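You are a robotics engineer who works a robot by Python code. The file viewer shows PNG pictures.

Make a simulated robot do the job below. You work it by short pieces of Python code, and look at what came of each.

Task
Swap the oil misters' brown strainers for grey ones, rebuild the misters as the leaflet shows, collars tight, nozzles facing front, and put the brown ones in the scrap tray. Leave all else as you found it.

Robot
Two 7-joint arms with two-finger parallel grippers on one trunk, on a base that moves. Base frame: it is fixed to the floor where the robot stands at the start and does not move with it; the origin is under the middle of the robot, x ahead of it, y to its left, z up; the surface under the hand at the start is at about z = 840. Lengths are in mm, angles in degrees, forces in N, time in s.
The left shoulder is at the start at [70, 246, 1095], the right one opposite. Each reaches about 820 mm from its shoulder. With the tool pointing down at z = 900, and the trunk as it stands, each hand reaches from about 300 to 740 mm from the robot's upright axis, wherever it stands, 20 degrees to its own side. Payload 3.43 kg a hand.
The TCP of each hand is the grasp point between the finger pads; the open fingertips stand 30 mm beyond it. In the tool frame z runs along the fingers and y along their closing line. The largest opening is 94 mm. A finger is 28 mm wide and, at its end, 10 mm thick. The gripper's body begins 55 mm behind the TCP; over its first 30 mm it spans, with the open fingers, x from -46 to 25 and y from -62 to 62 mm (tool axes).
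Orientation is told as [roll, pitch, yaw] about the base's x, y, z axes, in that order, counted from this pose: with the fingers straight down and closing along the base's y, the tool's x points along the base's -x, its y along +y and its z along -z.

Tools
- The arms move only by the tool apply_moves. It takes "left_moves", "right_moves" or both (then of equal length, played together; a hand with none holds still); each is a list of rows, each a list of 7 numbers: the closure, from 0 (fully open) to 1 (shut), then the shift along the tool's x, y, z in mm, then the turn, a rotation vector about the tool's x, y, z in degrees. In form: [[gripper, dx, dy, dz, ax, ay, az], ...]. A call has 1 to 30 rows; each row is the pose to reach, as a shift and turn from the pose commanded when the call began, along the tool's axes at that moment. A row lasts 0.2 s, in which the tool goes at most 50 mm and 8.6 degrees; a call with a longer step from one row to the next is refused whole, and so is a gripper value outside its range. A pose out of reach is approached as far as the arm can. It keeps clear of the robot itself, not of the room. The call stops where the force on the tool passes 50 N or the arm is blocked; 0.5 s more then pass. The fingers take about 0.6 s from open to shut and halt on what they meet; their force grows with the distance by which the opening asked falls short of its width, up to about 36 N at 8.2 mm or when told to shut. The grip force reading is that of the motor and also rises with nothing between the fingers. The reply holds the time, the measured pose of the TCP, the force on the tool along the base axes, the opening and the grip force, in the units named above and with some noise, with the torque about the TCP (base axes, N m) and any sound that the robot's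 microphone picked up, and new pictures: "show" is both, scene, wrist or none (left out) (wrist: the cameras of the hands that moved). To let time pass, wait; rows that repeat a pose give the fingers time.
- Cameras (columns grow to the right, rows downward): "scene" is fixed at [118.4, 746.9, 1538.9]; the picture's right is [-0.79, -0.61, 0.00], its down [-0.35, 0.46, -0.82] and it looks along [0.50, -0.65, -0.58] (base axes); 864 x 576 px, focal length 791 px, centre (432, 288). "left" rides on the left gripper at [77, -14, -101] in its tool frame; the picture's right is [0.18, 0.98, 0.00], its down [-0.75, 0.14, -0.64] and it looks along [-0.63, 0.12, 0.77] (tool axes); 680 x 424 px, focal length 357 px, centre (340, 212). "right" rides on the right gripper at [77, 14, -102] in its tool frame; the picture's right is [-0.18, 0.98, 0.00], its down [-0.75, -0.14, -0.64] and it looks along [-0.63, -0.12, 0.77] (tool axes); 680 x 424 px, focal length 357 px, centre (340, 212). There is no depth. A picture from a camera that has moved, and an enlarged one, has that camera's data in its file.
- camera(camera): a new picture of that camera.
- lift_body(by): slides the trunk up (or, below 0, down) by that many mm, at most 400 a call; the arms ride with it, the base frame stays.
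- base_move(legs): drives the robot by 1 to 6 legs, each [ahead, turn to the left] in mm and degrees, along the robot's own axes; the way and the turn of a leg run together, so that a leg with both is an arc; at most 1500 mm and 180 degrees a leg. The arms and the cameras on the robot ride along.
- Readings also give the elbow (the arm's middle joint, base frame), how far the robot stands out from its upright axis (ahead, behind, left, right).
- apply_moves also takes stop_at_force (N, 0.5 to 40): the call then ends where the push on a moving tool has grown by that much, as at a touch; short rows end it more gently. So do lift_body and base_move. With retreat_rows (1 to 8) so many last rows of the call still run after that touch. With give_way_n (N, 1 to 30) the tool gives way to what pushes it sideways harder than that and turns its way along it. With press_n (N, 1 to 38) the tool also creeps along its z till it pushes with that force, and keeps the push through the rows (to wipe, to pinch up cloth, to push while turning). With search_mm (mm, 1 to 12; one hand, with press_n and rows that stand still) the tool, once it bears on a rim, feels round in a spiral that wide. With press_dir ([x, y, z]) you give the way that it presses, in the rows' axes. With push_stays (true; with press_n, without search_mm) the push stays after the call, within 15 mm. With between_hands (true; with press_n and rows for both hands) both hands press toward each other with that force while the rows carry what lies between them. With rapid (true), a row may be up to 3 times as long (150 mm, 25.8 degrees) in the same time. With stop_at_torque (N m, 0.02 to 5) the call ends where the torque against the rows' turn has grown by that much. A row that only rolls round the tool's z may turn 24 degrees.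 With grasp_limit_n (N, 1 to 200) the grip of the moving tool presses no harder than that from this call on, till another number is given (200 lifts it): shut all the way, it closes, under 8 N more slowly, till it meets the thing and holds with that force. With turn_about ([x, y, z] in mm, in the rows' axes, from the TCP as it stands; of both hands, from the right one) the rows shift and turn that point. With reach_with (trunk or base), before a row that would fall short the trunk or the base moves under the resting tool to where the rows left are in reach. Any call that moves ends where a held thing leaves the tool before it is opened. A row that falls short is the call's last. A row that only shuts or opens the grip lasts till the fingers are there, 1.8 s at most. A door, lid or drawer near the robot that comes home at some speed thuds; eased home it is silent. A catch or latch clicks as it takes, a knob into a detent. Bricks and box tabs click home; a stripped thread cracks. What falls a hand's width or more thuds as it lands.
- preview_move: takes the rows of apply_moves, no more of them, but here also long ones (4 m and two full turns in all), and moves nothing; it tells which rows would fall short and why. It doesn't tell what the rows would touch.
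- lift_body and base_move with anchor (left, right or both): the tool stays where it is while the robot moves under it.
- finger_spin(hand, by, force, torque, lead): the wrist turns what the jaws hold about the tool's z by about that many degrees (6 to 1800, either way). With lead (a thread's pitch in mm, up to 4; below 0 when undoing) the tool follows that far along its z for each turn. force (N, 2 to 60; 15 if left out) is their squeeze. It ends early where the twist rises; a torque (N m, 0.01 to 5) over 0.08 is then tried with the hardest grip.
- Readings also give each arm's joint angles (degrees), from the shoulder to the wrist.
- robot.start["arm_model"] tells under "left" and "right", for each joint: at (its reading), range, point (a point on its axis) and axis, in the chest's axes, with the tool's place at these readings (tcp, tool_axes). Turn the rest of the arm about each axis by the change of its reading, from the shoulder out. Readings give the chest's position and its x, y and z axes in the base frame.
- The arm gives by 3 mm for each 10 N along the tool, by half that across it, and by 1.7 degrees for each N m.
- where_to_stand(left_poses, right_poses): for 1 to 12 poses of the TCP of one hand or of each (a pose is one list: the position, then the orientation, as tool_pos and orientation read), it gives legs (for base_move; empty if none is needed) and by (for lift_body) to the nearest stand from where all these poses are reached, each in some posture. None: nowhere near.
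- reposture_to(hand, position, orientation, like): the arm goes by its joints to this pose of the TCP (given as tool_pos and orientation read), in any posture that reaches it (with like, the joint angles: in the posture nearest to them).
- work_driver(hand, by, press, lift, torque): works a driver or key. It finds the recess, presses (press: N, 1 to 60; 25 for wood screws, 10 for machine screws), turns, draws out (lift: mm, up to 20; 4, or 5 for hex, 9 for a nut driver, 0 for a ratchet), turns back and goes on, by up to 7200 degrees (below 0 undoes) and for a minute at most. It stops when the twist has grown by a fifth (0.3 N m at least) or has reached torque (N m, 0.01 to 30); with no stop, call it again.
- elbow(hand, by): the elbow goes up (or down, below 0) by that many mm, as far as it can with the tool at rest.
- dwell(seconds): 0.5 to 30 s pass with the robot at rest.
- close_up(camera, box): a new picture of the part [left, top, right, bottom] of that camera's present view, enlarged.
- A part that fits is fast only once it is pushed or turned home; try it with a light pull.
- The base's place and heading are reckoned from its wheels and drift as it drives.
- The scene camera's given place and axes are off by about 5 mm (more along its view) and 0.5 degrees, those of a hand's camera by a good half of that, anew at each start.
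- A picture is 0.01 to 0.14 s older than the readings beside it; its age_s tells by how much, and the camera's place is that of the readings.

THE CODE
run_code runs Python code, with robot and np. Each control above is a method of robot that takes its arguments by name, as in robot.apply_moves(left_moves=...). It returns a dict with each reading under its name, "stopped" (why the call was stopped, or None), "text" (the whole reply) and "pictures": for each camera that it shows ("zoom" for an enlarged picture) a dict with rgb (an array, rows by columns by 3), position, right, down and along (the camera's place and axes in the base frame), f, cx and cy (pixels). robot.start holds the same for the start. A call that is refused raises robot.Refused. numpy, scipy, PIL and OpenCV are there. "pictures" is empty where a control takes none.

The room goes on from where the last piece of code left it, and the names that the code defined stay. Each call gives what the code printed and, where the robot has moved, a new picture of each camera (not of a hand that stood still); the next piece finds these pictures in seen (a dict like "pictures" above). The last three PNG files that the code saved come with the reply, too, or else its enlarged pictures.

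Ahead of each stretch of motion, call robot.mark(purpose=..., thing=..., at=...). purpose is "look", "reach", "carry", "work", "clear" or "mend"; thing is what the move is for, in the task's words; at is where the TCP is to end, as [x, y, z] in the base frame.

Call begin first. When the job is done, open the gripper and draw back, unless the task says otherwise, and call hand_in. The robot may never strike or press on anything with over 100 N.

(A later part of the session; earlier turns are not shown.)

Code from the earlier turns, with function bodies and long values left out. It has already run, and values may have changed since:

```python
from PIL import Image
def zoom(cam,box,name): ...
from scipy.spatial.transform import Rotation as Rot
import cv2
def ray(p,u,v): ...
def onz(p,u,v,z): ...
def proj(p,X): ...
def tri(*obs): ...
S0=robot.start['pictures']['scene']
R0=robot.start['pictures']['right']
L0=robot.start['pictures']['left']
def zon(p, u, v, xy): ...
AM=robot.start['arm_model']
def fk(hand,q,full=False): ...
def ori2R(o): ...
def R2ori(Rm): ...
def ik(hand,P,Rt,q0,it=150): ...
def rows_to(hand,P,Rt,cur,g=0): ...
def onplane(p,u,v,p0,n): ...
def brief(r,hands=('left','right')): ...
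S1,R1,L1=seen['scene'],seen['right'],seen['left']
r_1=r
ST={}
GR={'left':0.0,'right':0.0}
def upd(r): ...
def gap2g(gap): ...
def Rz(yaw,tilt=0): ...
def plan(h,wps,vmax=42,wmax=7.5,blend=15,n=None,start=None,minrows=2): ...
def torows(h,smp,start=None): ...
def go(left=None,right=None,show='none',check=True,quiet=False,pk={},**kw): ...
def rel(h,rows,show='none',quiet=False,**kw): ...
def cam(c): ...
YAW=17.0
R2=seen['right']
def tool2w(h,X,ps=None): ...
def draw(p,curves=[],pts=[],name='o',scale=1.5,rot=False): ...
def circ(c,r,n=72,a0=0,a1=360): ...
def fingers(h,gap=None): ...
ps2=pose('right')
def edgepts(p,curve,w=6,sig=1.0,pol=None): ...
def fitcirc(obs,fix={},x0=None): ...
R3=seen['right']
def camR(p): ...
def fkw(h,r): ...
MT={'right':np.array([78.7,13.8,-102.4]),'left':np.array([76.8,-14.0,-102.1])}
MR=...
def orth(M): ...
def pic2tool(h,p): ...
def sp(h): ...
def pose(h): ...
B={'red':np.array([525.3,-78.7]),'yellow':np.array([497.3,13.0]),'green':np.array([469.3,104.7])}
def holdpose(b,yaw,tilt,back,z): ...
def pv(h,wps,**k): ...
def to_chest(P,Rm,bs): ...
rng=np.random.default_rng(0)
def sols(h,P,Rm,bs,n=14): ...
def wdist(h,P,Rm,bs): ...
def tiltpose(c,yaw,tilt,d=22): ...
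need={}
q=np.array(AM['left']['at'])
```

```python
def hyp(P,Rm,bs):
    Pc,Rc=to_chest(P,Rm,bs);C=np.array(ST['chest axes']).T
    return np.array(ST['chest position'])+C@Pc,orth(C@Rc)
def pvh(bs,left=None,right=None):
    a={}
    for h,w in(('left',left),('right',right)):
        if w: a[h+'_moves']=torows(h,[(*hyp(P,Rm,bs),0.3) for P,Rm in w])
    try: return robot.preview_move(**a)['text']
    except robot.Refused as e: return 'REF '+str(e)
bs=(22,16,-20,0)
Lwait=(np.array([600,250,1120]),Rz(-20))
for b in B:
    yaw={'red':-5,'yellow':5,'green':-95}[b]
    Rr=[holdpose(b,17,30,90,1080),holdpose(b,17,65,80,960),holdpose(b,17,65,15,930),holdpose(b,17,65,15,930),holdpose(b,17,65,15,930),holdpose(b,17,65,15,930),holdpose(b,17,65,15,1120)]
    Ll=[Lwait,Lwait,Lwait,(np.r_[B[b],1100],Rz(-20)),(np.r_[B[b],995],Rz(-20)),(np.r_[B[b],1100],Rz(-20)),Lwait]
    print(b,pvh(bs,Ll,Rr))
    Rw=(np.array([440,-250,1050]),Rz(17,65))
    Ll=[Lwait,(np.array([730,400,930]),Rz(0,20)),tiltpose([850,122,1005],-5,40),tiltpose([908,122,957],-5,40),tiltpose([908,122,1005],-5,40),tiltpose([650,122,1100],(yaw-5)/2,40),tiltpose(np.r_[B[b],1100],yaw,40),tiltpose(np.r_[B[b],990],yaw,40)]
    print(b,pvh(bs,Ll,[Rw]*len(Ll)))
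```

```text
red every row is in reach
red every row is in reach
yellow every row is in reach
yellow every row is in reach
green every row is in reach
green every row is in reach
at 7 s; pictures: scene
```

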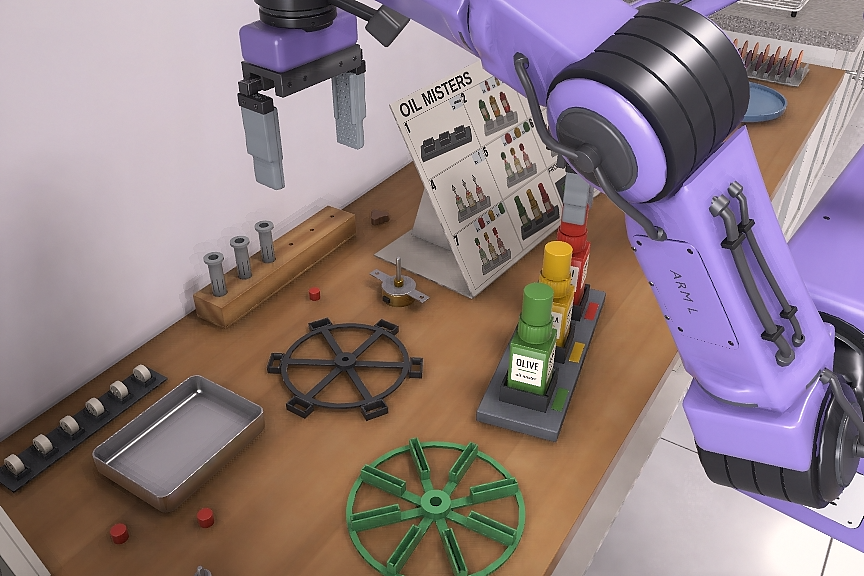

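```python
robot.mark(purpose='mend',thing='red mister',at=[525.5,-77.5,1031])
r=rel('right',[[1,0,0,5,0,0,0],[1,0,0,9,0,0,0],[1,0,0,10,0,0,0]],stop_at_force=6)
robot.mark(purpose='clear',thing='red mister',at=[525.5,-77.5,1085])
g=gap2g(64)
r=rel('right',[[g,0,0,0,0,0,0],[g,0,0,0,0,0,0],[g,0,0,-15,0,0,0],[g,0,0,-42,0,0,0],[g,0,0,-55,0,0,0]])
R4=cam('right');r_4=dict(ST)
robot.mark(purpose='reach',thing='oil misters',at=[385,-200,1085])
r=robot.base_move(legs=[[-90,-20]]);upd(r);print(r['text'])
```

```text
t 8.2 stopped: None
right [526.3, -77.2, 1031.2] [-0.1, 0.3, 17.0] F [0.1, 0.4, -1.1] T [0.01, 0.01, -0.02] gap 32.5 17.7 q [160.3, 11.7, 36.8, 111.2, -3.7, -72.4, 48.1]
  | right joints allow a turn about the tool's z of: [140.0, -310.0]
t 10.1 stopped: None
right [524.2, -78.1, 1084.5] [-0.1, 0.2, 17.0] F [0.4, 0.2, -0.1] T [-0.01, 0.01, -0.01] gap 63.9 0.1 q [159.0, 18.5, 44.3, 106.4, -3.7, -86.5, 57.8]
  | right joints allow a turn about the tool's z of: [130.0, -310.0]
time_s: 12.2
left_tool_pos: [602.0, 109.1, 1224.7]
left_orientation: [0.0, 0.1, -19.8]
left_force: [0.7, 0.6, -0.1]
left_ft_torque: [-0.01, 0.06, 0.02]
left_finger_gap: 94.1
left_finger_force: 0.0
left_joint angles: [161.4, 16.8, 16.3, 68.8, 19.6, -119.1, 48.8]
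left_elbow: [306.5, 254.7, 1348.1]
right_tool_pos: [384.2, -199.0, 1083.7]
right_orientation: [0.0, 0.2, -3.0]
right_force: [0.5, 0.2, 0.0]
right_ft_torque: [0.04, 0.0, 0.03]
right_finger_gap: 63.9
right_finger_force: 0.1
right_joint angles: [159.0, 18.5, 44.2, 106.5, -3.7, -86.4, 57.7]
right_elbow: [95.1, -347.9, 1347.9]
trunk travel left (down, up): [-674.0, 166.0]
robot x, y, heading: [22.1, 16.3, -20.0]
stands out: [574.0, 272.0, 388.0, 389.0]
chest position: [21.8, 15.9, 1094.3]
chest axes: [[0.9408, -0.3391, -0.0007], [0.3391, 0.9408, -0.0004], [0.0008, 0.0002, 1.0]]
at 12 s; pictures: scene, right, left
```

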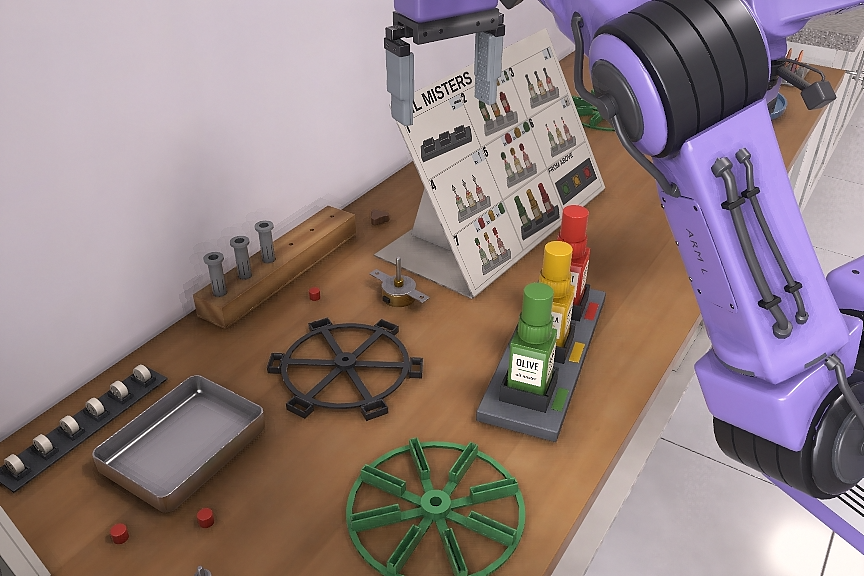

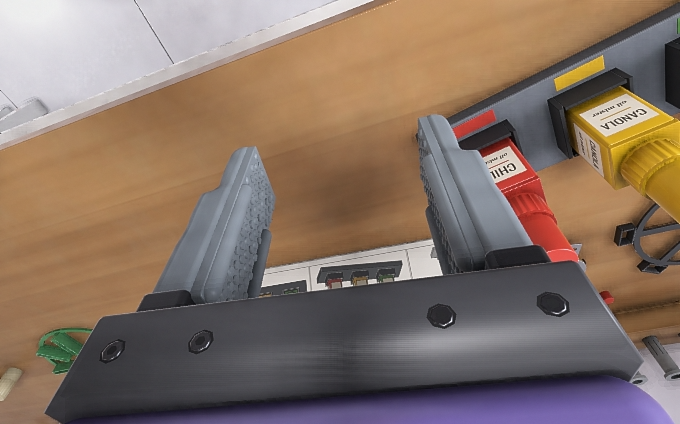

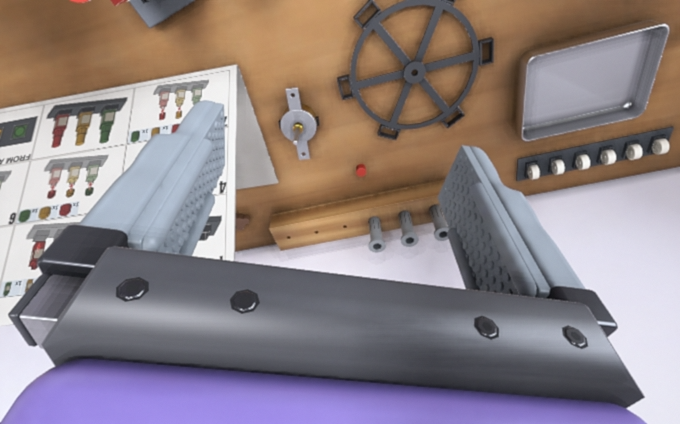

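```python
PICS=[]
def snap(h,box=None,name=None):
    p=dict(robot.close_up(camera=h,box=box)['pictures']['zoom']) if box else dict(cam(h))
    if h!='scene':
        p['given']={k:np.array(p[k]) for k in('position','right','down','along')};p['tool']=pose(h);p['hand']=h;p['gap']=ST[h+'_finger_gap']
        setcam(p)
    if name: Image.fromarray(p['rgb']).save(name+'.png')
    return p
def setcam(p):
    h=p['hand'];P,Rm=p['tool'];C=Rm@MR[h]
    p['position']=P+Rm@MT[h];p['right'],p['down'],p['along']=C.T
    return p
def boxat(h,X,w):
    p=snap(h);u,v=proj(p,X);W,H=p['rgb'].shape[1],p['rgb'].shape[0];hh=w*H/W
    l=float(np.clip(u-w/2,0,W-w));t=float(np.clip(v-hh/2,0,H-hh));return [round(l),round(t),round(l+w),round(t+hh)]
def zat(h,X,w,name=None): return snap(h,boxat(h,X,w),name)
L5=snap('left');R5=snap('right');L5z=zat('left',[905,170,930],130)
GR['right']=gap2g(64)
robot.mark(purpose='reach',thing='red mister bottle and cap',at=[437,-106,945])
r=go(left=[([545,-50,1150],Rz(10),gap2g(62)),([525,-79,1085],Rz(YAW),gap2g(56))],right=[(*holdpose('red',YAW,62,92,945),gap2g(68))])
L6=snap('left');R6=snap('right')
```

```text
t 15.0 stopped: None
left [525.8, -78.9, 1085.0] [0.3, -0.2, 17.0] F [-0.3, 1.1, -0.2] T [-0.03, -0.02, 0.01] gap 56.0 0.1 q [158.8, -8.4, 18.8, 85.4, 25.3, -85.5, 81.9]
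right [438.1, -107.7, 946.5] [-0.5, -62.0, 17.5] F [0.5, 0.7, -0.5] T [0.01, -0.02, -0.01] gap 67.9 0.0 q [128.7, 21.0, 48.2, 136.0, -148.2, -58.7, 138.0]
  | left joints allow a turn about the tool's z of: [340.0, -50.0]
  | right joints allow a turn about the tool's z of: [150.0, -360.0]
at 15 s; pictures: scene, right, left, 093_zoom.png
```

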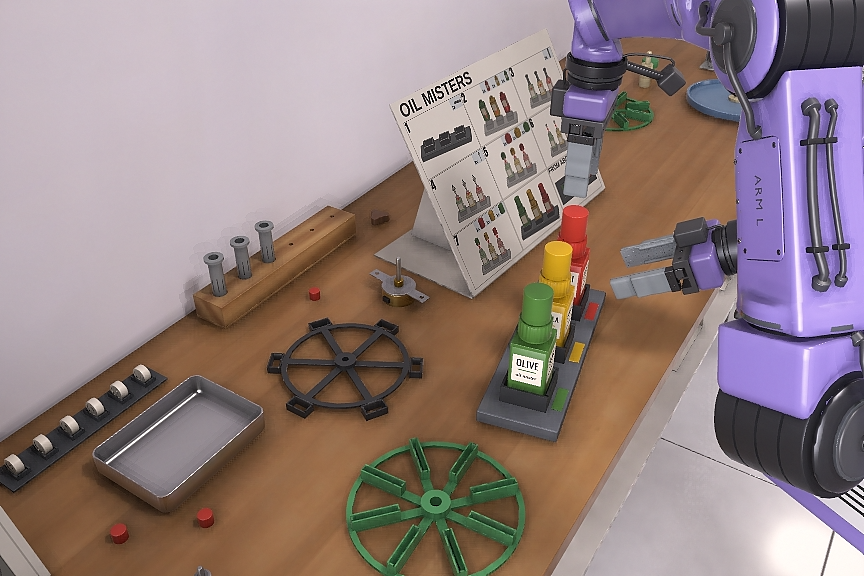

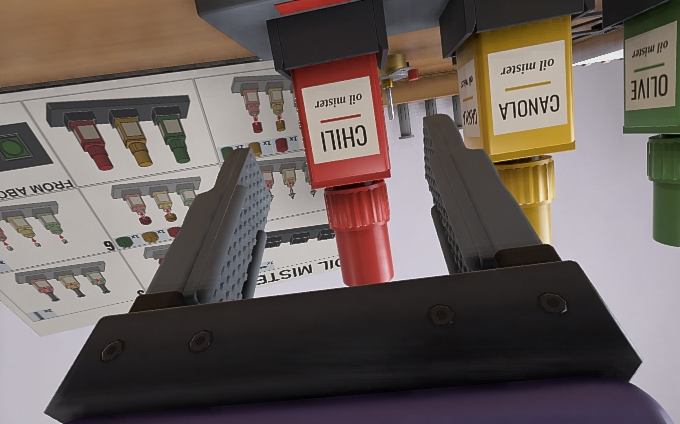

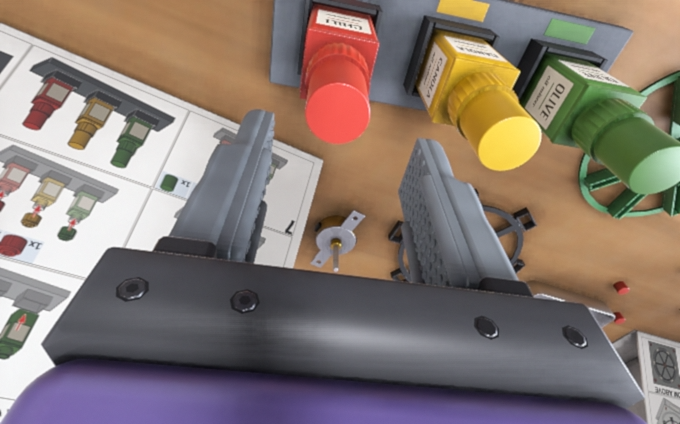

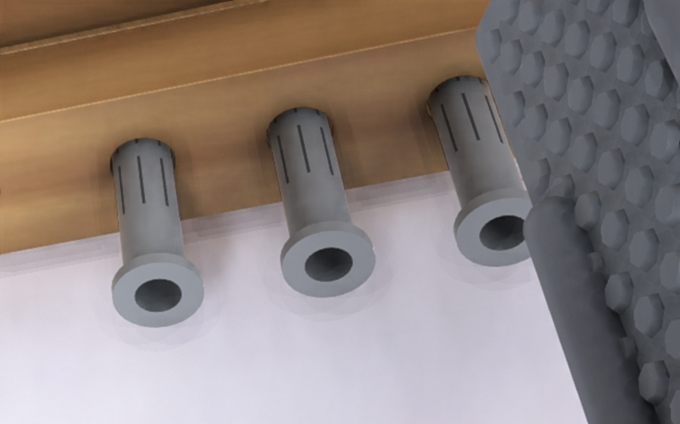

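```python
zl=zat('left',[525,-79,1000],200);zr=zat('right',[505,-84,950],330)
c=onz(L6,338,112,1020);e=edgepts(zl,circ(c,16),w=8);print(fitcirc([(zl,e)],{'z':1020},[*c,16]),fitcirc([(zl,e)],{'r':16},[*c,16]))
xr,_=fitcirc([(zl,e)],{'z':1020},[*c,16])
for n,uv in dict(y=(510,143),g=(656,167)).items(): print(n,onz(L6,*uv,1020))
def sq(c,half,z,yaw=YAW):
    Rm=Rot.from_euler('z',yaw,degrees=True).as_matrix()
    return np.array([[s*half,t*half,0] for s,t in[(-1,-1),(-1,1),(1,1),(1,-1),(-1,-1)]])@Rm.T+np.r_[c[:2],z]
def model(c): return [circ(np.r_[c[:2],1020],16),circ(np.r_[c[:2],985],19.5),circ(np.r_[c[:2],962],19.5),sq(c,23,955),sq(c,23,888)]
draw(zl,model(xr)+fingers('left'),name='z1');draw(zr,model(xr)+fingers('right'),name='z2')
```

```text
(array([ 524.92,  -80.38, 1020.  ,   16.04]), 0.12308136994846208) (array([ 524.72,  -80.48, 1020.46,   16.  ]), 0.12047017135571636)
y [ 497.19    7.11 1020.  ]
g [ 471.07   89.97 1020.  ]
at 15 s; pictures: z1.png, z2.png
```

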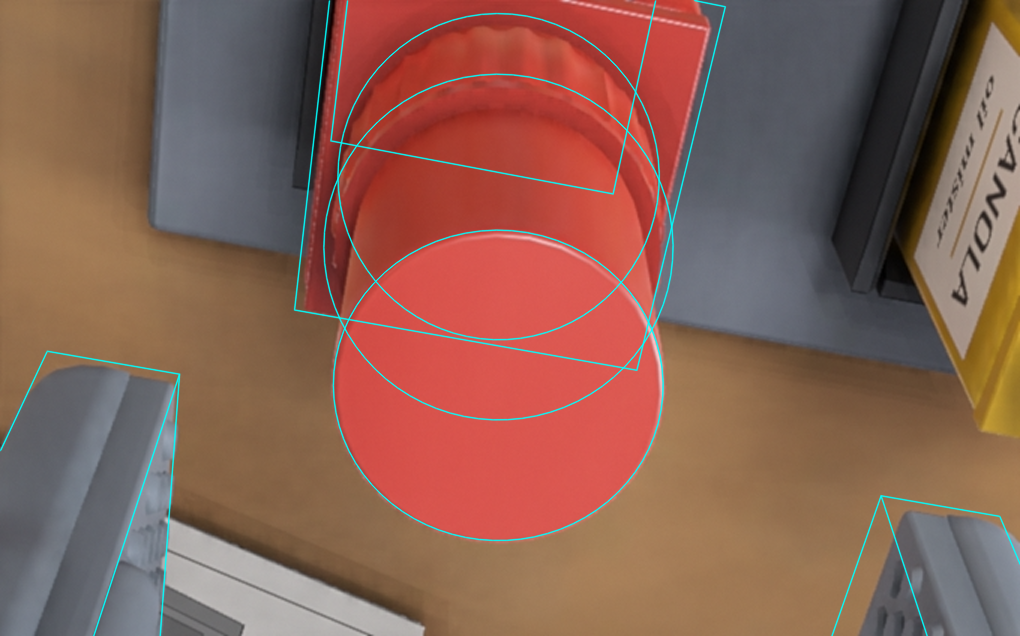

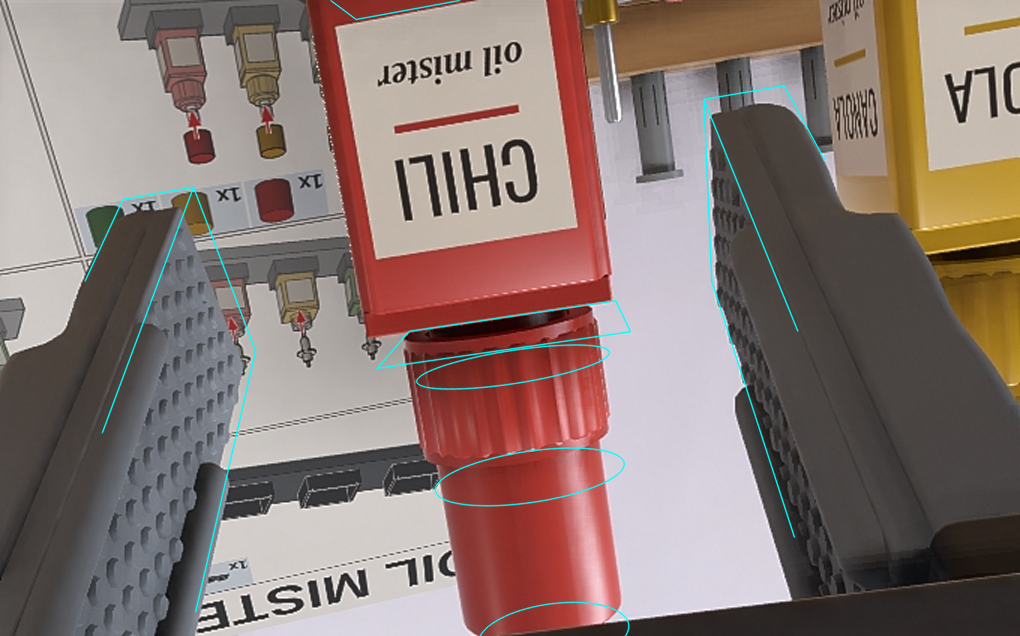

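```python
def avgpose(h,rr):
    P=np.array(rr[h+'_tool_pos'],float);Rm=ori2R(rr[h+'_orientation']);Pf,Rf=fkw(h,rr);return (P+Pf)/2,orth(Rm+orth(Rf))
def mk(p,h,tool,stand):
    p=dict(p);p['given']={k:np.array(p[k]) for k in('position','right','down','along')};p['tool']=tool;p['hand']=h;p['stand']=stand;return setcam(p)
V={}
V['R0']=mk(R0,'right',avgpose('right',robot.start),'A');V['L0']=mk(L0,'left',avgpose('left',robot.start),'A')
V['R1']=mk(R1,'right',avgpose('right',r_1),'B');V['L1']=mk(L1,'left',avgpose('left',r_1),'B')
V['R2']=mk(R2,'right',ps2,'B');V['R3']=mk(R3,'right',(np.array([525.45,-77.5,1030.9]),ori2R([0,0.2,17])),'B');V['R4']=mk(R4,'right',avgpose('right',r_4),'B')
for n,p in dict(R5=R5,L5=L5,R6=R6,L6=L6).items(): p['stand']='C';V[n]=p
Sz=snap('scene',[380,25,650,305]);Sz['hand']='scene';Sz['stand']='C';V['S']=Sz
sift=cv2.SIFT_create(4000)
def gray(p): return cv2.cvtColor(np.ascontiguousarray(p['rgb']),cv2.COLOR_RGB2GRAY)
ka,da=sift.detectAndCompute(gray(V['R0']),None);kb,db=sift.detectAndCompute(gray(V['R1']),None)
ms=[m for m,n in cv2.BFMatcher().knnMatch(da,db,k=2) if m.distance<0.7*n.distance]
X=[]
for m in ms:
    a=np.array(ka[m.queryIdx].pt)+.5;b=np.array(kb[m.trainIdx].pt)+.5
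    if np.linalg.norm(a-b)<5: continue
    x,e=tri((V['R0'],*a),(V['R1'],*b))
    if max(e)<1.5 and -470<x[1]<-40 and 640<x[0]<850: X.append(x)
X=np.array(X);print(len(X))
for it in range(4):
    c=X.mean(0);n=np.linalg.svd(X-c)[2][2];d=(X-c)@n;X=X[np.abs(d)<max(1.5,2*d.std())]
if n[0]>0:n=-n
print(c,n,d.std(),len(X));LP0,LN=c,n
LU=np.cross([0,0,1],LN);LU/=np.linalg.norm(LU);LV=np.cross(LN,LU)
def rect(p,res=0.6,ur=(-230,260),vr=(-110,230)):
    us=np.arange(*ur,res);vs=np.arange(vr[1],vr[0],-res)
    G=LP0+us[None,:,None]*LU+vs[:,None,None]*LV
    uv=(proj(p,G)-0.5).astype(np.float32)
    return cv2.remap(gray(p),uv[...,0],uv[...,1],cv2.INTER_CUBIC,borderValue=0),G
ims=[cv2.resize(rect(p)[0],None,fx=.4,fy=.4,interpolation=cv2.INTER_AREA) for p in V.values()]
Image.fromarray(np.vstack([np.hstack(ims[i:i+4]) for i in(0,4,8)])).save('z1.png');print(list(V))
```

```text
30
[ 699.71 -189.21  926.95] [-0.87 -0.02  0.49] 0.6361243673433883 23
['R0', 'L0', 'R1', 'L1', 'R2', 'R3', 'R4', 'R5', 'L5', 'R6', 'L6', 'S']
at 15 s; pictures: z1.png
```

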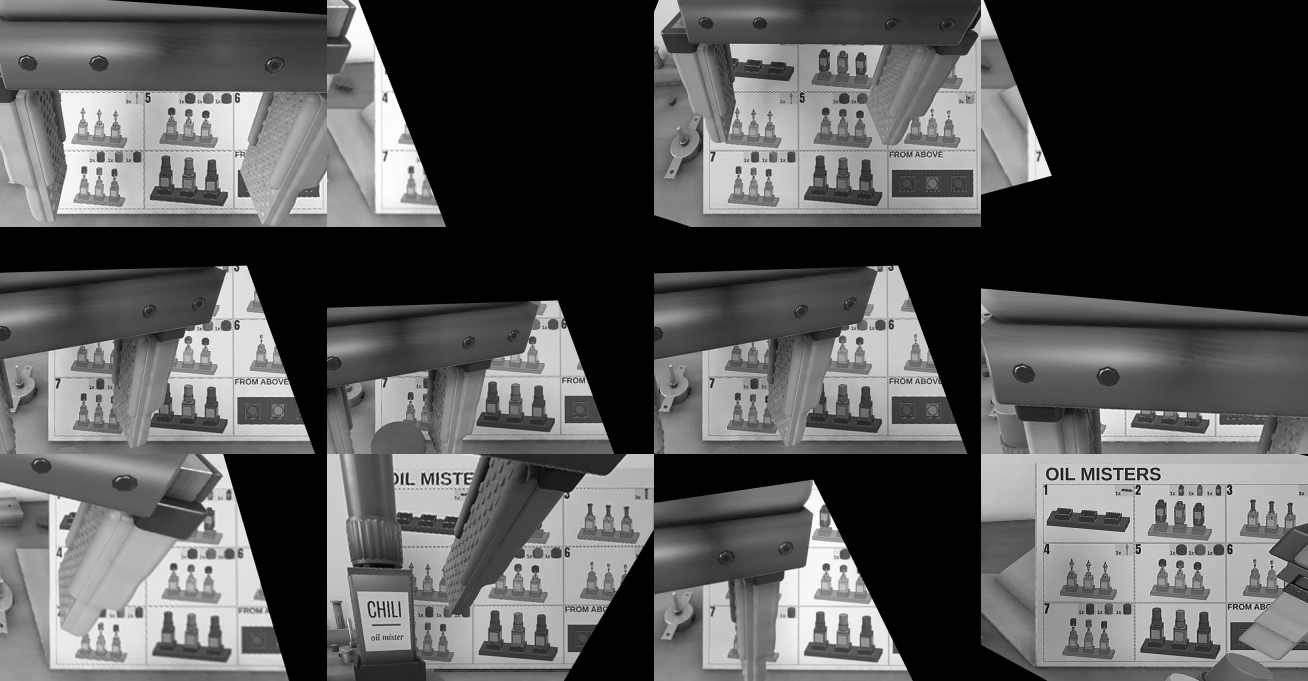

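```python
Sa=snap('scene',[170,200,440,430]);Sb=snap('scene',[330,280,620,575])
for k,p in(('Sa',Sa),('Sb',Sb)): p['hand']='scene';p['stand']='C';V[k]=p
def warp(p,c,eu,ev,half,res):
    a=np.arange(-half,half+1)*res;G=c+a[None,:,None]*eu+a[:,None,None]*ev
    if (c-p['position'])@p['along']<30: return None
    uv=(proj(p,G)-0.5).astype(np.float32)
    if 'g' not in p: p['g']=gray(p).astype(np.float32)
    H,W=p['g'].shape;m=uv[half,half]
    if not(12<m[0]<W-12 and 12<m[1]<H-12): return None
    return cv2.remap(p['g'],uv[...,0],uv[...,1],cv2.INTER_CUBIC,borderMode=cv2.BORDER_REPLICATE)
def match(ref,p,c,eu,ev,half=18,srch=18,res=0.6,thr=0.85):
    T=warp(ref,c,eu,ev,half,res);I=warp(p,c,eu,ev,half+srch,res)
    if T is None or I is None: return None
    T=cv2.GaussianBlur(T,(0,0),1.6);I=cv2.GaussianBlur(I,(0,0),1.3)
    M=cv2.matchTemplate(I,T,cv2.TM_CCOEFF_NORMED);j,i=np.unravel_index(M.argmax(),M.shape)
    if M[j,i]<thr or not(0<i<M.shape[1]-1 and 0<j<M.shape[0]-1): return None
    di=.5*(M[j,i-1]-M[j,i+1])/(M[j,i-1]-2*M[j,i]+M[j,i+1]);dj=.5*(M[j-1,i]-M[j+1,i])/(M[j-1,i]-2*M[j,i]+M[j+1,i])
    return proj(p,c+(i+di-srch)*res*eu+(j+dj-srch)*res*ev)
PATCH=[]
im,G=rect(V['S'])
for q in cv2.goodFeaturesToTrack(cv2.GaussianBlur(im,(0,0),1.5),90,0.03,24)[:,0]:
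    c=G[int(q[1]),int(q[0])]
    if -455<c[1]<-48 and c[2]>862: PATCH.append(['S',c,LU,LV])
EX,EY=np.array([1.,0,0]),np.array([0,1.,0])
for ref,z,uvs in[('Sa',862,[(345,358),(312,332),(378,333),(287,360),(408,364),(312,395),(370,398)]),('Sb',868,[(562,398),(577,352),(591,311),(555,432),(478,412),(603,294)]),('Sa',893,[(291,244),(310,231),(328,219)]),('Sa',956,[(213.5,258),(239.5,241.5),(264,226.5)]),('Sa',880,[(376,274),(420,297)])]:
    for uv in uvs: PATCH.append([ref,onz(S0,*uv,z),EX,EY])
MT0={h:MT[h].copy() for h in MT};MR0={h:MR[h].copy() for h in MR}
SC0={k:np.array(S0[k],float) for k in('position','right','down','along')}
def gather():
    obs=[]
    for k,(ref,c,eu,ev) in enumerate(PATCH):
        o=[(ref,proj(V[ref],c))]
        for n,p in V.items():
            if p['hand']=='scene': continue
            m=match(V[ref],p,c,eu,ev)
            if m is not None:o.append((n,m))
        if len(o)>=3: obs+=[(k,n,m) for n,m in o]
    return obs
from scipy.sparse import lil_matrix
def BA(obs,extra=None):
    ks=sorted({o[0] for o in obs});ki={k:i for i,k in enumerate(ks)};hv=[n for n in V if V[n]['hand']!='scene'];vi={n:i for i,n in enumerate(hv)}
    n0=18+6;nv=6*len(hv)
    def cams(x):
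        out={}
        mt={h:(MT0[h]+x[i*6:i*6+3],Rot.from_rotvec(np.radians(x[i*6+3:i*6+6])).as_matrix()@MR0[h]) for i,h in enumerate(('left','right'))}
        sc=(SC0['position']+x[12:15],Rot.from_rotvec(np.radians(x[15:18])).as_matrix()@orth(camR(SC0)))
        for n,p in V.items():
            if p['hand']=='scene': out[n]=sc;continue
            P,Rm=p['tool'];d=x[n0+6*vi[n]:n0+6*vi[n]+6];P=P+d[:3];Rm=Rot.from_rotvec(np.radians(d[3:])).as_matrix()@Rm
            if p['stand']!='C':
                s=x[18:21] if p['stand']=='A' else x[21:24];Z=Rot.from_euler('z',s[2],degrees=True).as_matrix();P=Z@P+[s[0],s[1],0];Rm=Z@Rm
            out[n]=(P+Rm@mt[p['hand']][0],Rm@mt[p['hand']][1])
        return out,mt,sc
    idx={n:np.array([j for j,o in enumerate(obs) if o[1]==n],int) for n in V};pk=np.array([ki[o[0]] for o in obs]);uv=np.array([o[2] for o in obs])
    sig=np.r_[[2.5]*3,[.3]*3,[2.5]*3,[.3]*3,[6]*3,[.5]*3,[4,4,.5]*2,np.tile([.3,.3,.3,.05,.05,.05],len(hv))]
    def res(x):
        cm,_,_=cams(x);Xs=x[n0+nv:].reshape(-1,3);r=np.zeros((len(obs),2))
        for n,j in idx.items():
            if len(j)==0: continue
            p=V[n];d=(Xs[pk[j]]-cm[n][0])@cm[n][1];r[j]=(np.stack([p['cx']+p['f']*d[:,0]/d[:,2],p['cy']+p['f']*d[:,1]/d[:,2]],1)-uv[j])/0.35
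        return r.ravel()
    x=np.r_[np.zeros(n0+nv),np.array([PATCH[k][1] for k in ks]).ravel()];w=np.ones(len(obs)*2)
    for it in range(9):
        r=res(x);J=np.zeros((len(r),len(x)))
        for i in range(n0+nv):
            y=x.copy();y[i]+=1e-3;J[:,i]=(res(y)-r)/1e-3
        for a in range(3):
            y=x.copy();y[n0+nv+a::3]+=1e-3;d=(res(y)-r)/1e-3;J[np.arange(len(r)),n0+nv+3*np.repeat(pk,2)+a]=d
        e=np.linalg.norm(r.reshape(-1,2),axis=1);w=np.repeat(1/(1+(e/(2 if it>2 else 12))**2),2)
        A=J.T@(J*w[:,None]);b=-J.T@(w*r);pr=np.r_[1/sig**2,np.full(len(x)-n0-nv,1e-4)]
        x0=np.r_[np.zeros(n0+nv),np.array([PATCH[k][1] for k in ks]).ravel()]
        x=x+np.linalg.solve(A+np.diag(pr),b-pr*(x-x0))
    sd=np.sqrt(np.diag(np.linalg.inv(A+np.diag(pr))))
    for nm,a in(('left',0),('right',6),('scene',12),('stands',18)): print(nm,x[a:a+6],'sd',sd[a:a+6])
    print({n:(len(j),round(float(np.median(e[j]))*.35,2)) for n,j in idx.items() if len(j)})
    cm,mt,sc=cams(x)
    return dict(x=x,cm=cm,mt=mt,sc=sc,X={k:x[n0+nv:].reshape(-1,3)[i] for k,i in ki.items()},dv={n:x[n0+6*i:n0+6*i+6] for n,i in vi.items()})
obs=gather();print(len(obs));ba=BA(obs)
for n,d in ba['dv'].items():print(n,d)
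for k,x in ba['X'].items():
    if PATCH[k][0]!='S': print(k,PATCH[k][1],x)
```

```text
45
left [ 3.25  0.99 -3.65 -0.27  0.1   0.19] sd [1.71 1.82 1.86 0.16 0.22 0.17]
right [-3.75 -1.79  5.66 -0.44  0.16 -0.43] sd [1.4  1.65 1.65 0.15 0.19 0.16]
scene [ 3.43  7.09 -3.78  0.19  0.11 -0.25] sd [3.5  3.77 4.25 0.16 0.24 0.18]
stands [ 0.5  -0.52  0.08  1.01 -0.18  0.02] sd [0.95 2.1  0.16 1.04 1.95 0.14]
{'R0': (4, 6.02), 'L0': (3, 0.13), 'R1': (2, 1.33), 'L1': (4, 0.25), 'R2': (5, 0.16), 'R3': (2, 0.16), 'R4': (6, 0.65), 'L5': (6, 0.12), 'R6': (3, 0.06), 'S': (5, 0.06), 'Sa': (5, 0.2)}
R0 [ 0.04 -0.06  0.17  0.   -0.02 -0.01]
L0 [-0.04  0.05 -0.04  0.01  0.01  0.  ]
R1 [0.   0.25 0.04 0.02 0.01 0.04]
L1 [ 0.05 -0.12  0.1  -0.02 -0.02 -0.02]
R2 [ 0.1  -0.09  0.07  0.   -0.02 -0.02]
R3 [-0.13 -0.05 -0.13 -0.02  0.02  0.01]
R4 [-0.01  0.01 -0.31  0.01  0.03 -0.01]
R5 [0. 0. 0. 0. 0. 0.]
L5 [-0.03  0.1  -0.    0.02  0.    0.01]
R6 [ 0.01 -0.11  0.11 -0.   -0.01 -0.01]
L6 [0. 0. 0. 0. 0. 0.]
90 [699.11 185.59 862.  ] [696.24 194.73 857.95]
94 [625.83 144.03 862.  ] [627.99 148.04 851.82]
107 [905.93 169.67 956.  ] [912.47 170.29 943.73]
109 [778.62  31.33 880.  ] [784.22  30.57 865.94]
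110 [690.87  36.89 880.  ] [697.01  35.06 864.82]
at 15 s; pictures: 104_zoom.png, 105_zoom.png
```

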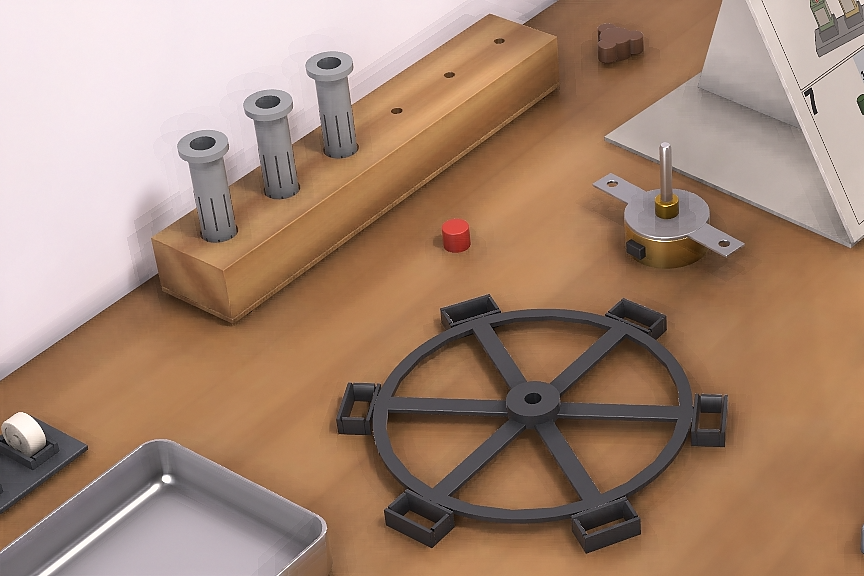

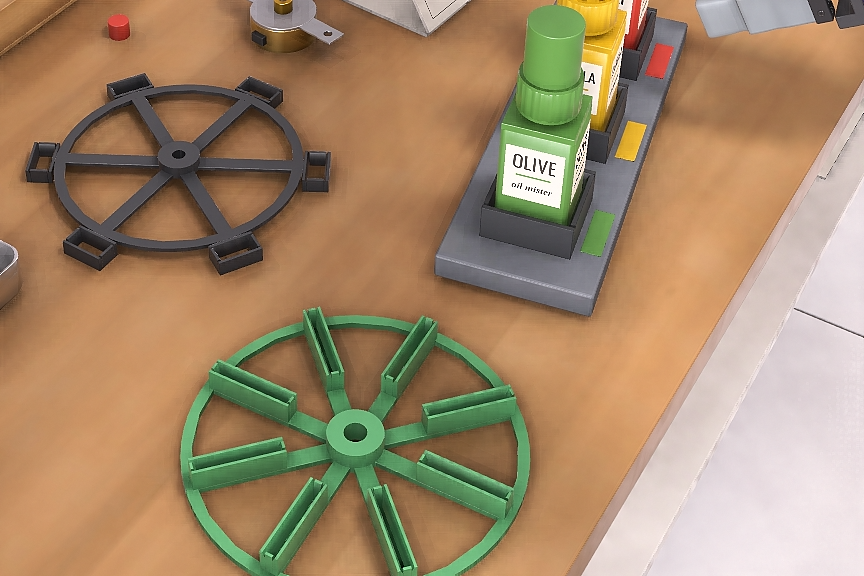

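```python
def applyBA(ba):
    for n,p in V.items():
        p['position']=ba['cm'][n][0].copy();p['right'],p['down'],p['along']=ba['cm'][n][1].T.copy()
    for h in MT: MT[h],MR[h]=ba['mt'][h]
    global SC
    SC=ba['sc']
def repatch(ba):
    global LP0,LN,LU,LV
    X=np.array([x for k,x in ba['X'].items() if PATCH[k][0]=='S'])
    if len(X)>=12:
        for it in range(3):
            c=X.mean(0);n=np.linalg.svd(X-c)[2][2];d=(X-c)@n;X=X[np.abs(d)<max(.7,2*d.std())]
        if n[0]>0:n=-n
        LP0=LP0-((LP0-c)@n)*n;LN=n;LU=np.cross([0,0,1],LN);LU/=np.linalg.norm(LU);LV=np.cross(LN,LU);print('plane',LP0,LN,d.std())
    for k,pt in enumerate(PATCH):
        u,v=PUV[k]
        if pt[0]=='S': pt[1]=onplane(V['S'],u,v,LP0,LN);pt[2],pt[3]=LU,LV
        else: pt[1]=onz(V[pt[0]],u,v,ba['X'][k][2] if k in ba['X'] and abs(ba['X'][k][2]-PZ[k])<20 else PZ[k]-7)
PUV=[proj(V[p[0]],p[1]) for p in PATCH];PZ=[p[1][2] for p in PATCH]
def gather(srch=18,thr=0.8):
    obs=[]
    for k,(ref,c,eu,ev) in enumerate(PATCH):
        o=[(ref,proj(V[ref],c))]
        for n,p in V.items():
            if p['hand']=='scene': continue
            m=match(V[ref],p,c,eu,ev,srch=srch,thr=thr)
            if m is not None:o.append((n,m))
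        if len(o)>=3: obs+=[(k,n,m) for n,m in o]
    return obs
applyBA(ba);repatch(ba)
ims=[cv2.resize(rect(V[n])[0],None,fx=.6,fy=.6,interpolation=cv2.INTER_AREA) for n in('S','R1','R6')]
Image.fromarray(np.stack(ims,2)).resize((980,680)).save('z1.png')
for s in(36,12):
    obs=gather(s);print(len(obs));ba=BA(obs);applyBA(ba);repatch(ba)
```

```text
333
left [-0.6  -1.98  0.63 -0.2   0.24 -0.19] sd [0.79 1.04 0.76 0.08 0.11 0.08]
right [-1.22  0.25  2.42 -0.14  0.21  0.15] sd [0.66 0.87 0.62 0.06 0.1  0.06]
scene [ 7.27 -4.98 -5.55  0.29  0.43  0.12] sd [1.83 1.78 1.89 0.07 0.11 0.08]
stands [-1.75 -0.56 -0.05 -1.52 -0.5  -0.09] sd [0.56 1.09 0.09 0.54 0.87 0.07]
{'R0': (38, 0.09), 'L0': (6, 0.09), 'R1': (47, 0.08), 'L1': (5, 0.19), 'R2': (31, 0.12), 'R3': (18, 0.14), 'R4': (31, 0.11), 'R5': (5, 0.35), 'L5': (35, 0.11), 'R6': (39, 0.12), 'L6': (22, 0.1), 'S': (49, 0.13), 'Sa': (7, 0.13)}
plane [ 699.26 -189.22  927.2 ] [-0.87 -0.01  0.5 ] 0.07342859974665052
326
left [-0.32 -2.08  0.65 -0.21  0.22 -0.22] sd [0.77 1.03 0.75 0.08 0.11 0.08]
right [-1.11  0.28  2.45 -0.13  0.2   0.13] sd [0.65 0.85 0.62 0.06 0.09 0.06]
scene [ 6.53 -5.   -6.13  0.27  0.4   0.15] sd [1.79 1.74 1.83 0.07 0.1  0.08]
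stands [-1.83 -0.78 -0.04 -1.58 -0.67 -0.07] sd [0.56 1.08 0.08 0.54 0.86 0.07]
{'R0': (37, 0.06), 'L0': (6, 0.08), 'R1': (46, 0.07), 'L1': (5, 0.17), 'R2': (29, 0.09), 'R3': (18, 0.12), 'R4': (31, 0.09), 'R5': (5, 0.38), 'L5': (35, 0.12), 'R6': (37, 0.08), 'L6': (21, 0.11), 'S': (49, 0.09), 'Sa': (7, 0.12)}
plane [ 699.26 -189.22  927.21] [-0.87 -0.01  0.5 ] 0.061755088368455044
at 15 s; pictures: z1.png
```

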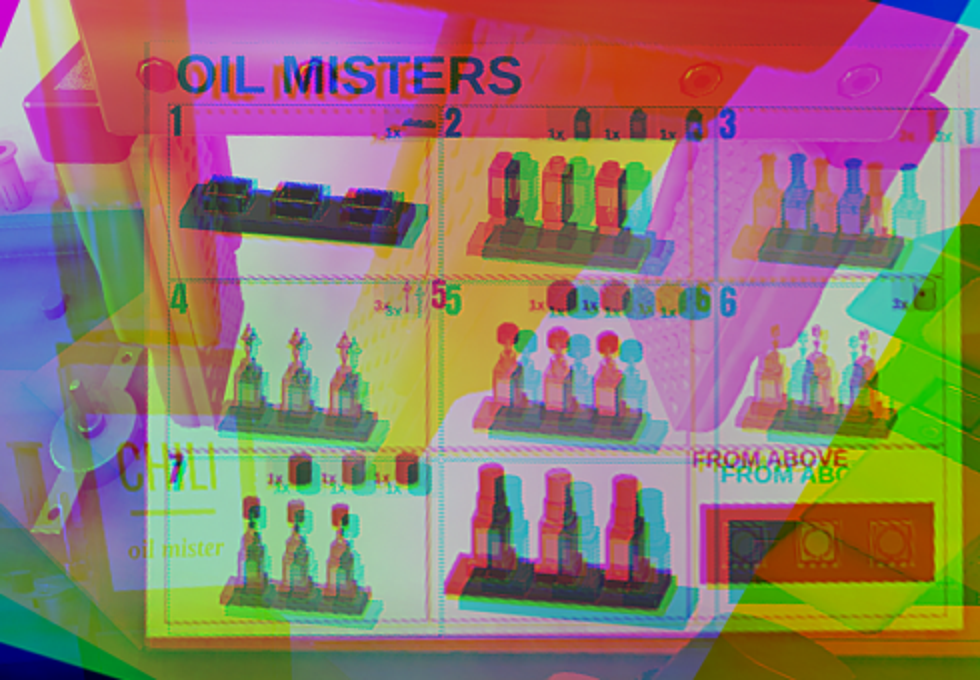

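```python
_snap=snap
def snap(h,box=None,name=None):
    p=_snap(h,box,name);p['stand']='C'
    if h=='scene':
        p['hand']='scene';p['position']=SC[0].copy();p['right'],p['down'],p['along']=SC[1].T.copy()
    return p
for p in(zl,zr,L5z): setcam(p)
c=onz(V['L6'],338,112,1017);e=edgepts(zl,circ(c,16),w=8)
zs_=snap('scene',[520,190,640,330])
cs=onz(V['S'],*proj(V['S'],[526,-81,1017]),1017);es=edgepts(zs_,circ(cs,16),w=9)
print(fitcirc([(zl,e)],{'r':16},[*c,16]),fitcirc([(zs_,es),(zl,e)],{},[*c,16]))
xr,_=fitcirc([(zs_,es),(zl,e)],{},[*c,16])
def model(c,dz=0): return [circ(np.r_[c[:2],1017+dz],16),circ(np.r_[c[:2],981+dz],19),circ(np.r_[c[:2],957+dz],19),sq(c,22,950+dz),sq(c,22,885+dz)]
draw(zl,model(xr)+fingers('left'),name='z1');draw(zr,model(xr)+fingers('right'),name='z2');draw(zs_,model(xr),name='z3',scale=1)
for k,x in ba['X'].items():
    if PATCH[k][0]!='S': print(k,x)
S_=snap('scene')
for n,uv,uv2 in[('y',(510,143),(557.3,247.5)),('g',(656,167),(538,290))]: print(n,tri((V['L6'],*uv),(S_,*uv2)))
print('leaflet corner',tri((S_,472,297),(V['L5'],237,65),(V['R1'],471,18)))
```

```text
(array([ 525.51,  -81.49, 1017.74,   16.  ]), 0.11514173181861587) (array([ 527.15,  -80.62, 1013.6 ,   16.42]), 0.19351809587376678)
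90 [695.34 192.04 857.54]
94 [626.71 146.17 852.14]
105 [930.73 -22.19 880.95]
107 [911.78 168.13 940.22]
108 [915.31 119.35 940.19]
109 [784.92  28.38 863.29]
110 [697.77  32.67 862.91]
y (array([ 499.63,   10.6 , 1013.68]), [1.4, 1.4])
g (array([ 472.33,   98.6 , 1012.26]), [1.4, 1.4])
leaflet corner (array([651.3 , -32.97, 846.02]), [1.1, 0.7, 0.6])
at 15 s; pictures: z1.png, z2.png, z3.png
```

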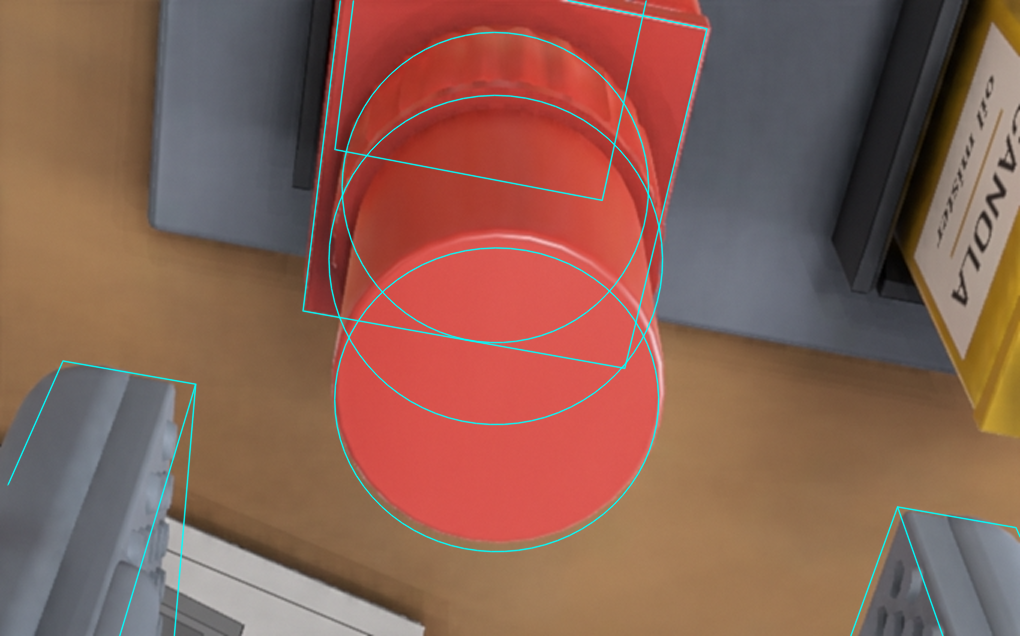

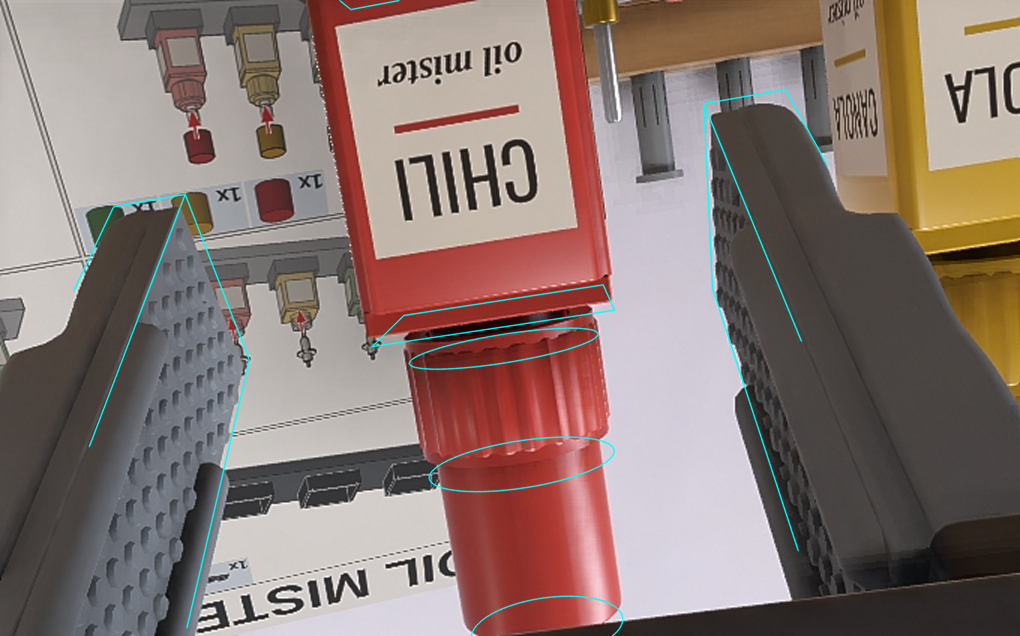

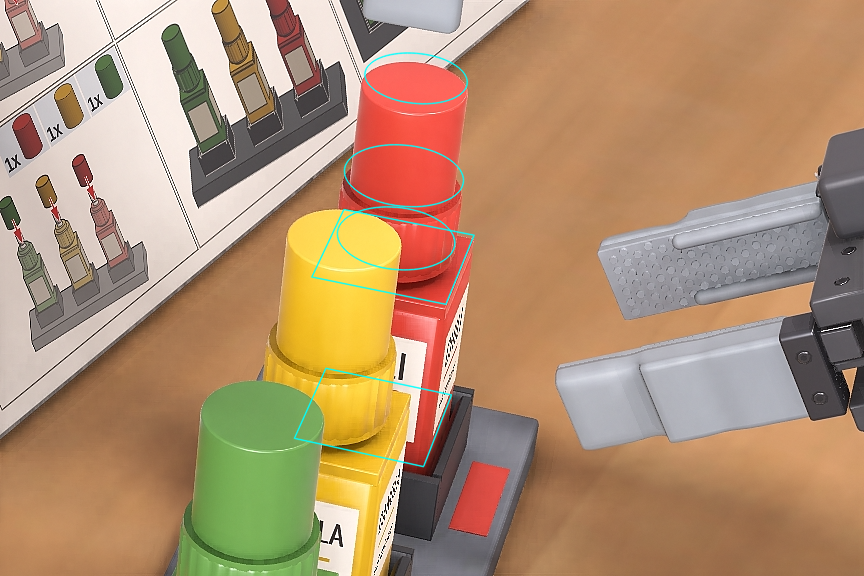

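```python
B={'red':np.array([526.5,-81.0]),'yellow':np.array([499.5,9.8]),'green':np.array([472.3,99.0])}
robot.mark(purpose='reach',thing='red mister bottle and cap',at=[*holdpose('red',YAW,62,22,918)[0]])
r=go(left=[(np.r_[B['red'],1025],Rz(YAW),gap2g(48))],right=[(*holdpose('red',YAW,62,55,925),gap2g(64)),(*holdpose('red',YAW,62,22,918),gap2g(60))],pk=dict(vmax=25))
V['L7']=snap('left');V['R7']=snap('right')
zl=zat('left',np.r_[B['red'],1000],240);zr=zat('right',np.r_[B['red']-[21,6],915],400)
c=np.r_[B['red'],1016];e=edgepts(zl,circ(c,16.2),w=10);xr,_=fitcirc([(zl,e)],{'r':16.2},[*c,16]);print(xr,_)
draw(zl,[circ(xr[:3],16.2)]+fingers('left'),name='z1');draw(zr,model(B['red'],-2)+fingers('right'),name='z2')
```

```text
t 16.9 stopped: None
left [525.6, -81.4, 1026.6] [-0.3, 0.3, 16.9] F [0.3, 0.0, 0.6] T [-0.01, 0.0, -0.02] gap 47.9 0.1 q [155.5, -9.6, 18.1, 90.7, 22.0, -74.1, 77.1]
right [506.7, -88.0, 917.8] [0.4, -61.8, 16.5] F [-0.4, 0.2, -0.6] T [0.02, 0.03, -0.01] gap 60.0 0.1 q [120.9, 12.4, 48.7, 119.5, -151.1, -52.1, 136.4]
  | left joints allow a turn about the tool's z of: [340.0, -40.0]
  | right joints allow a turn about the tool's z of: [150.0, -350.0]
[ 526.27  -81.9  1016.31   16.2 ] 0.10318159365326451
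at 17 s; pictures: scene, right, left, z1.png, z2.png
```

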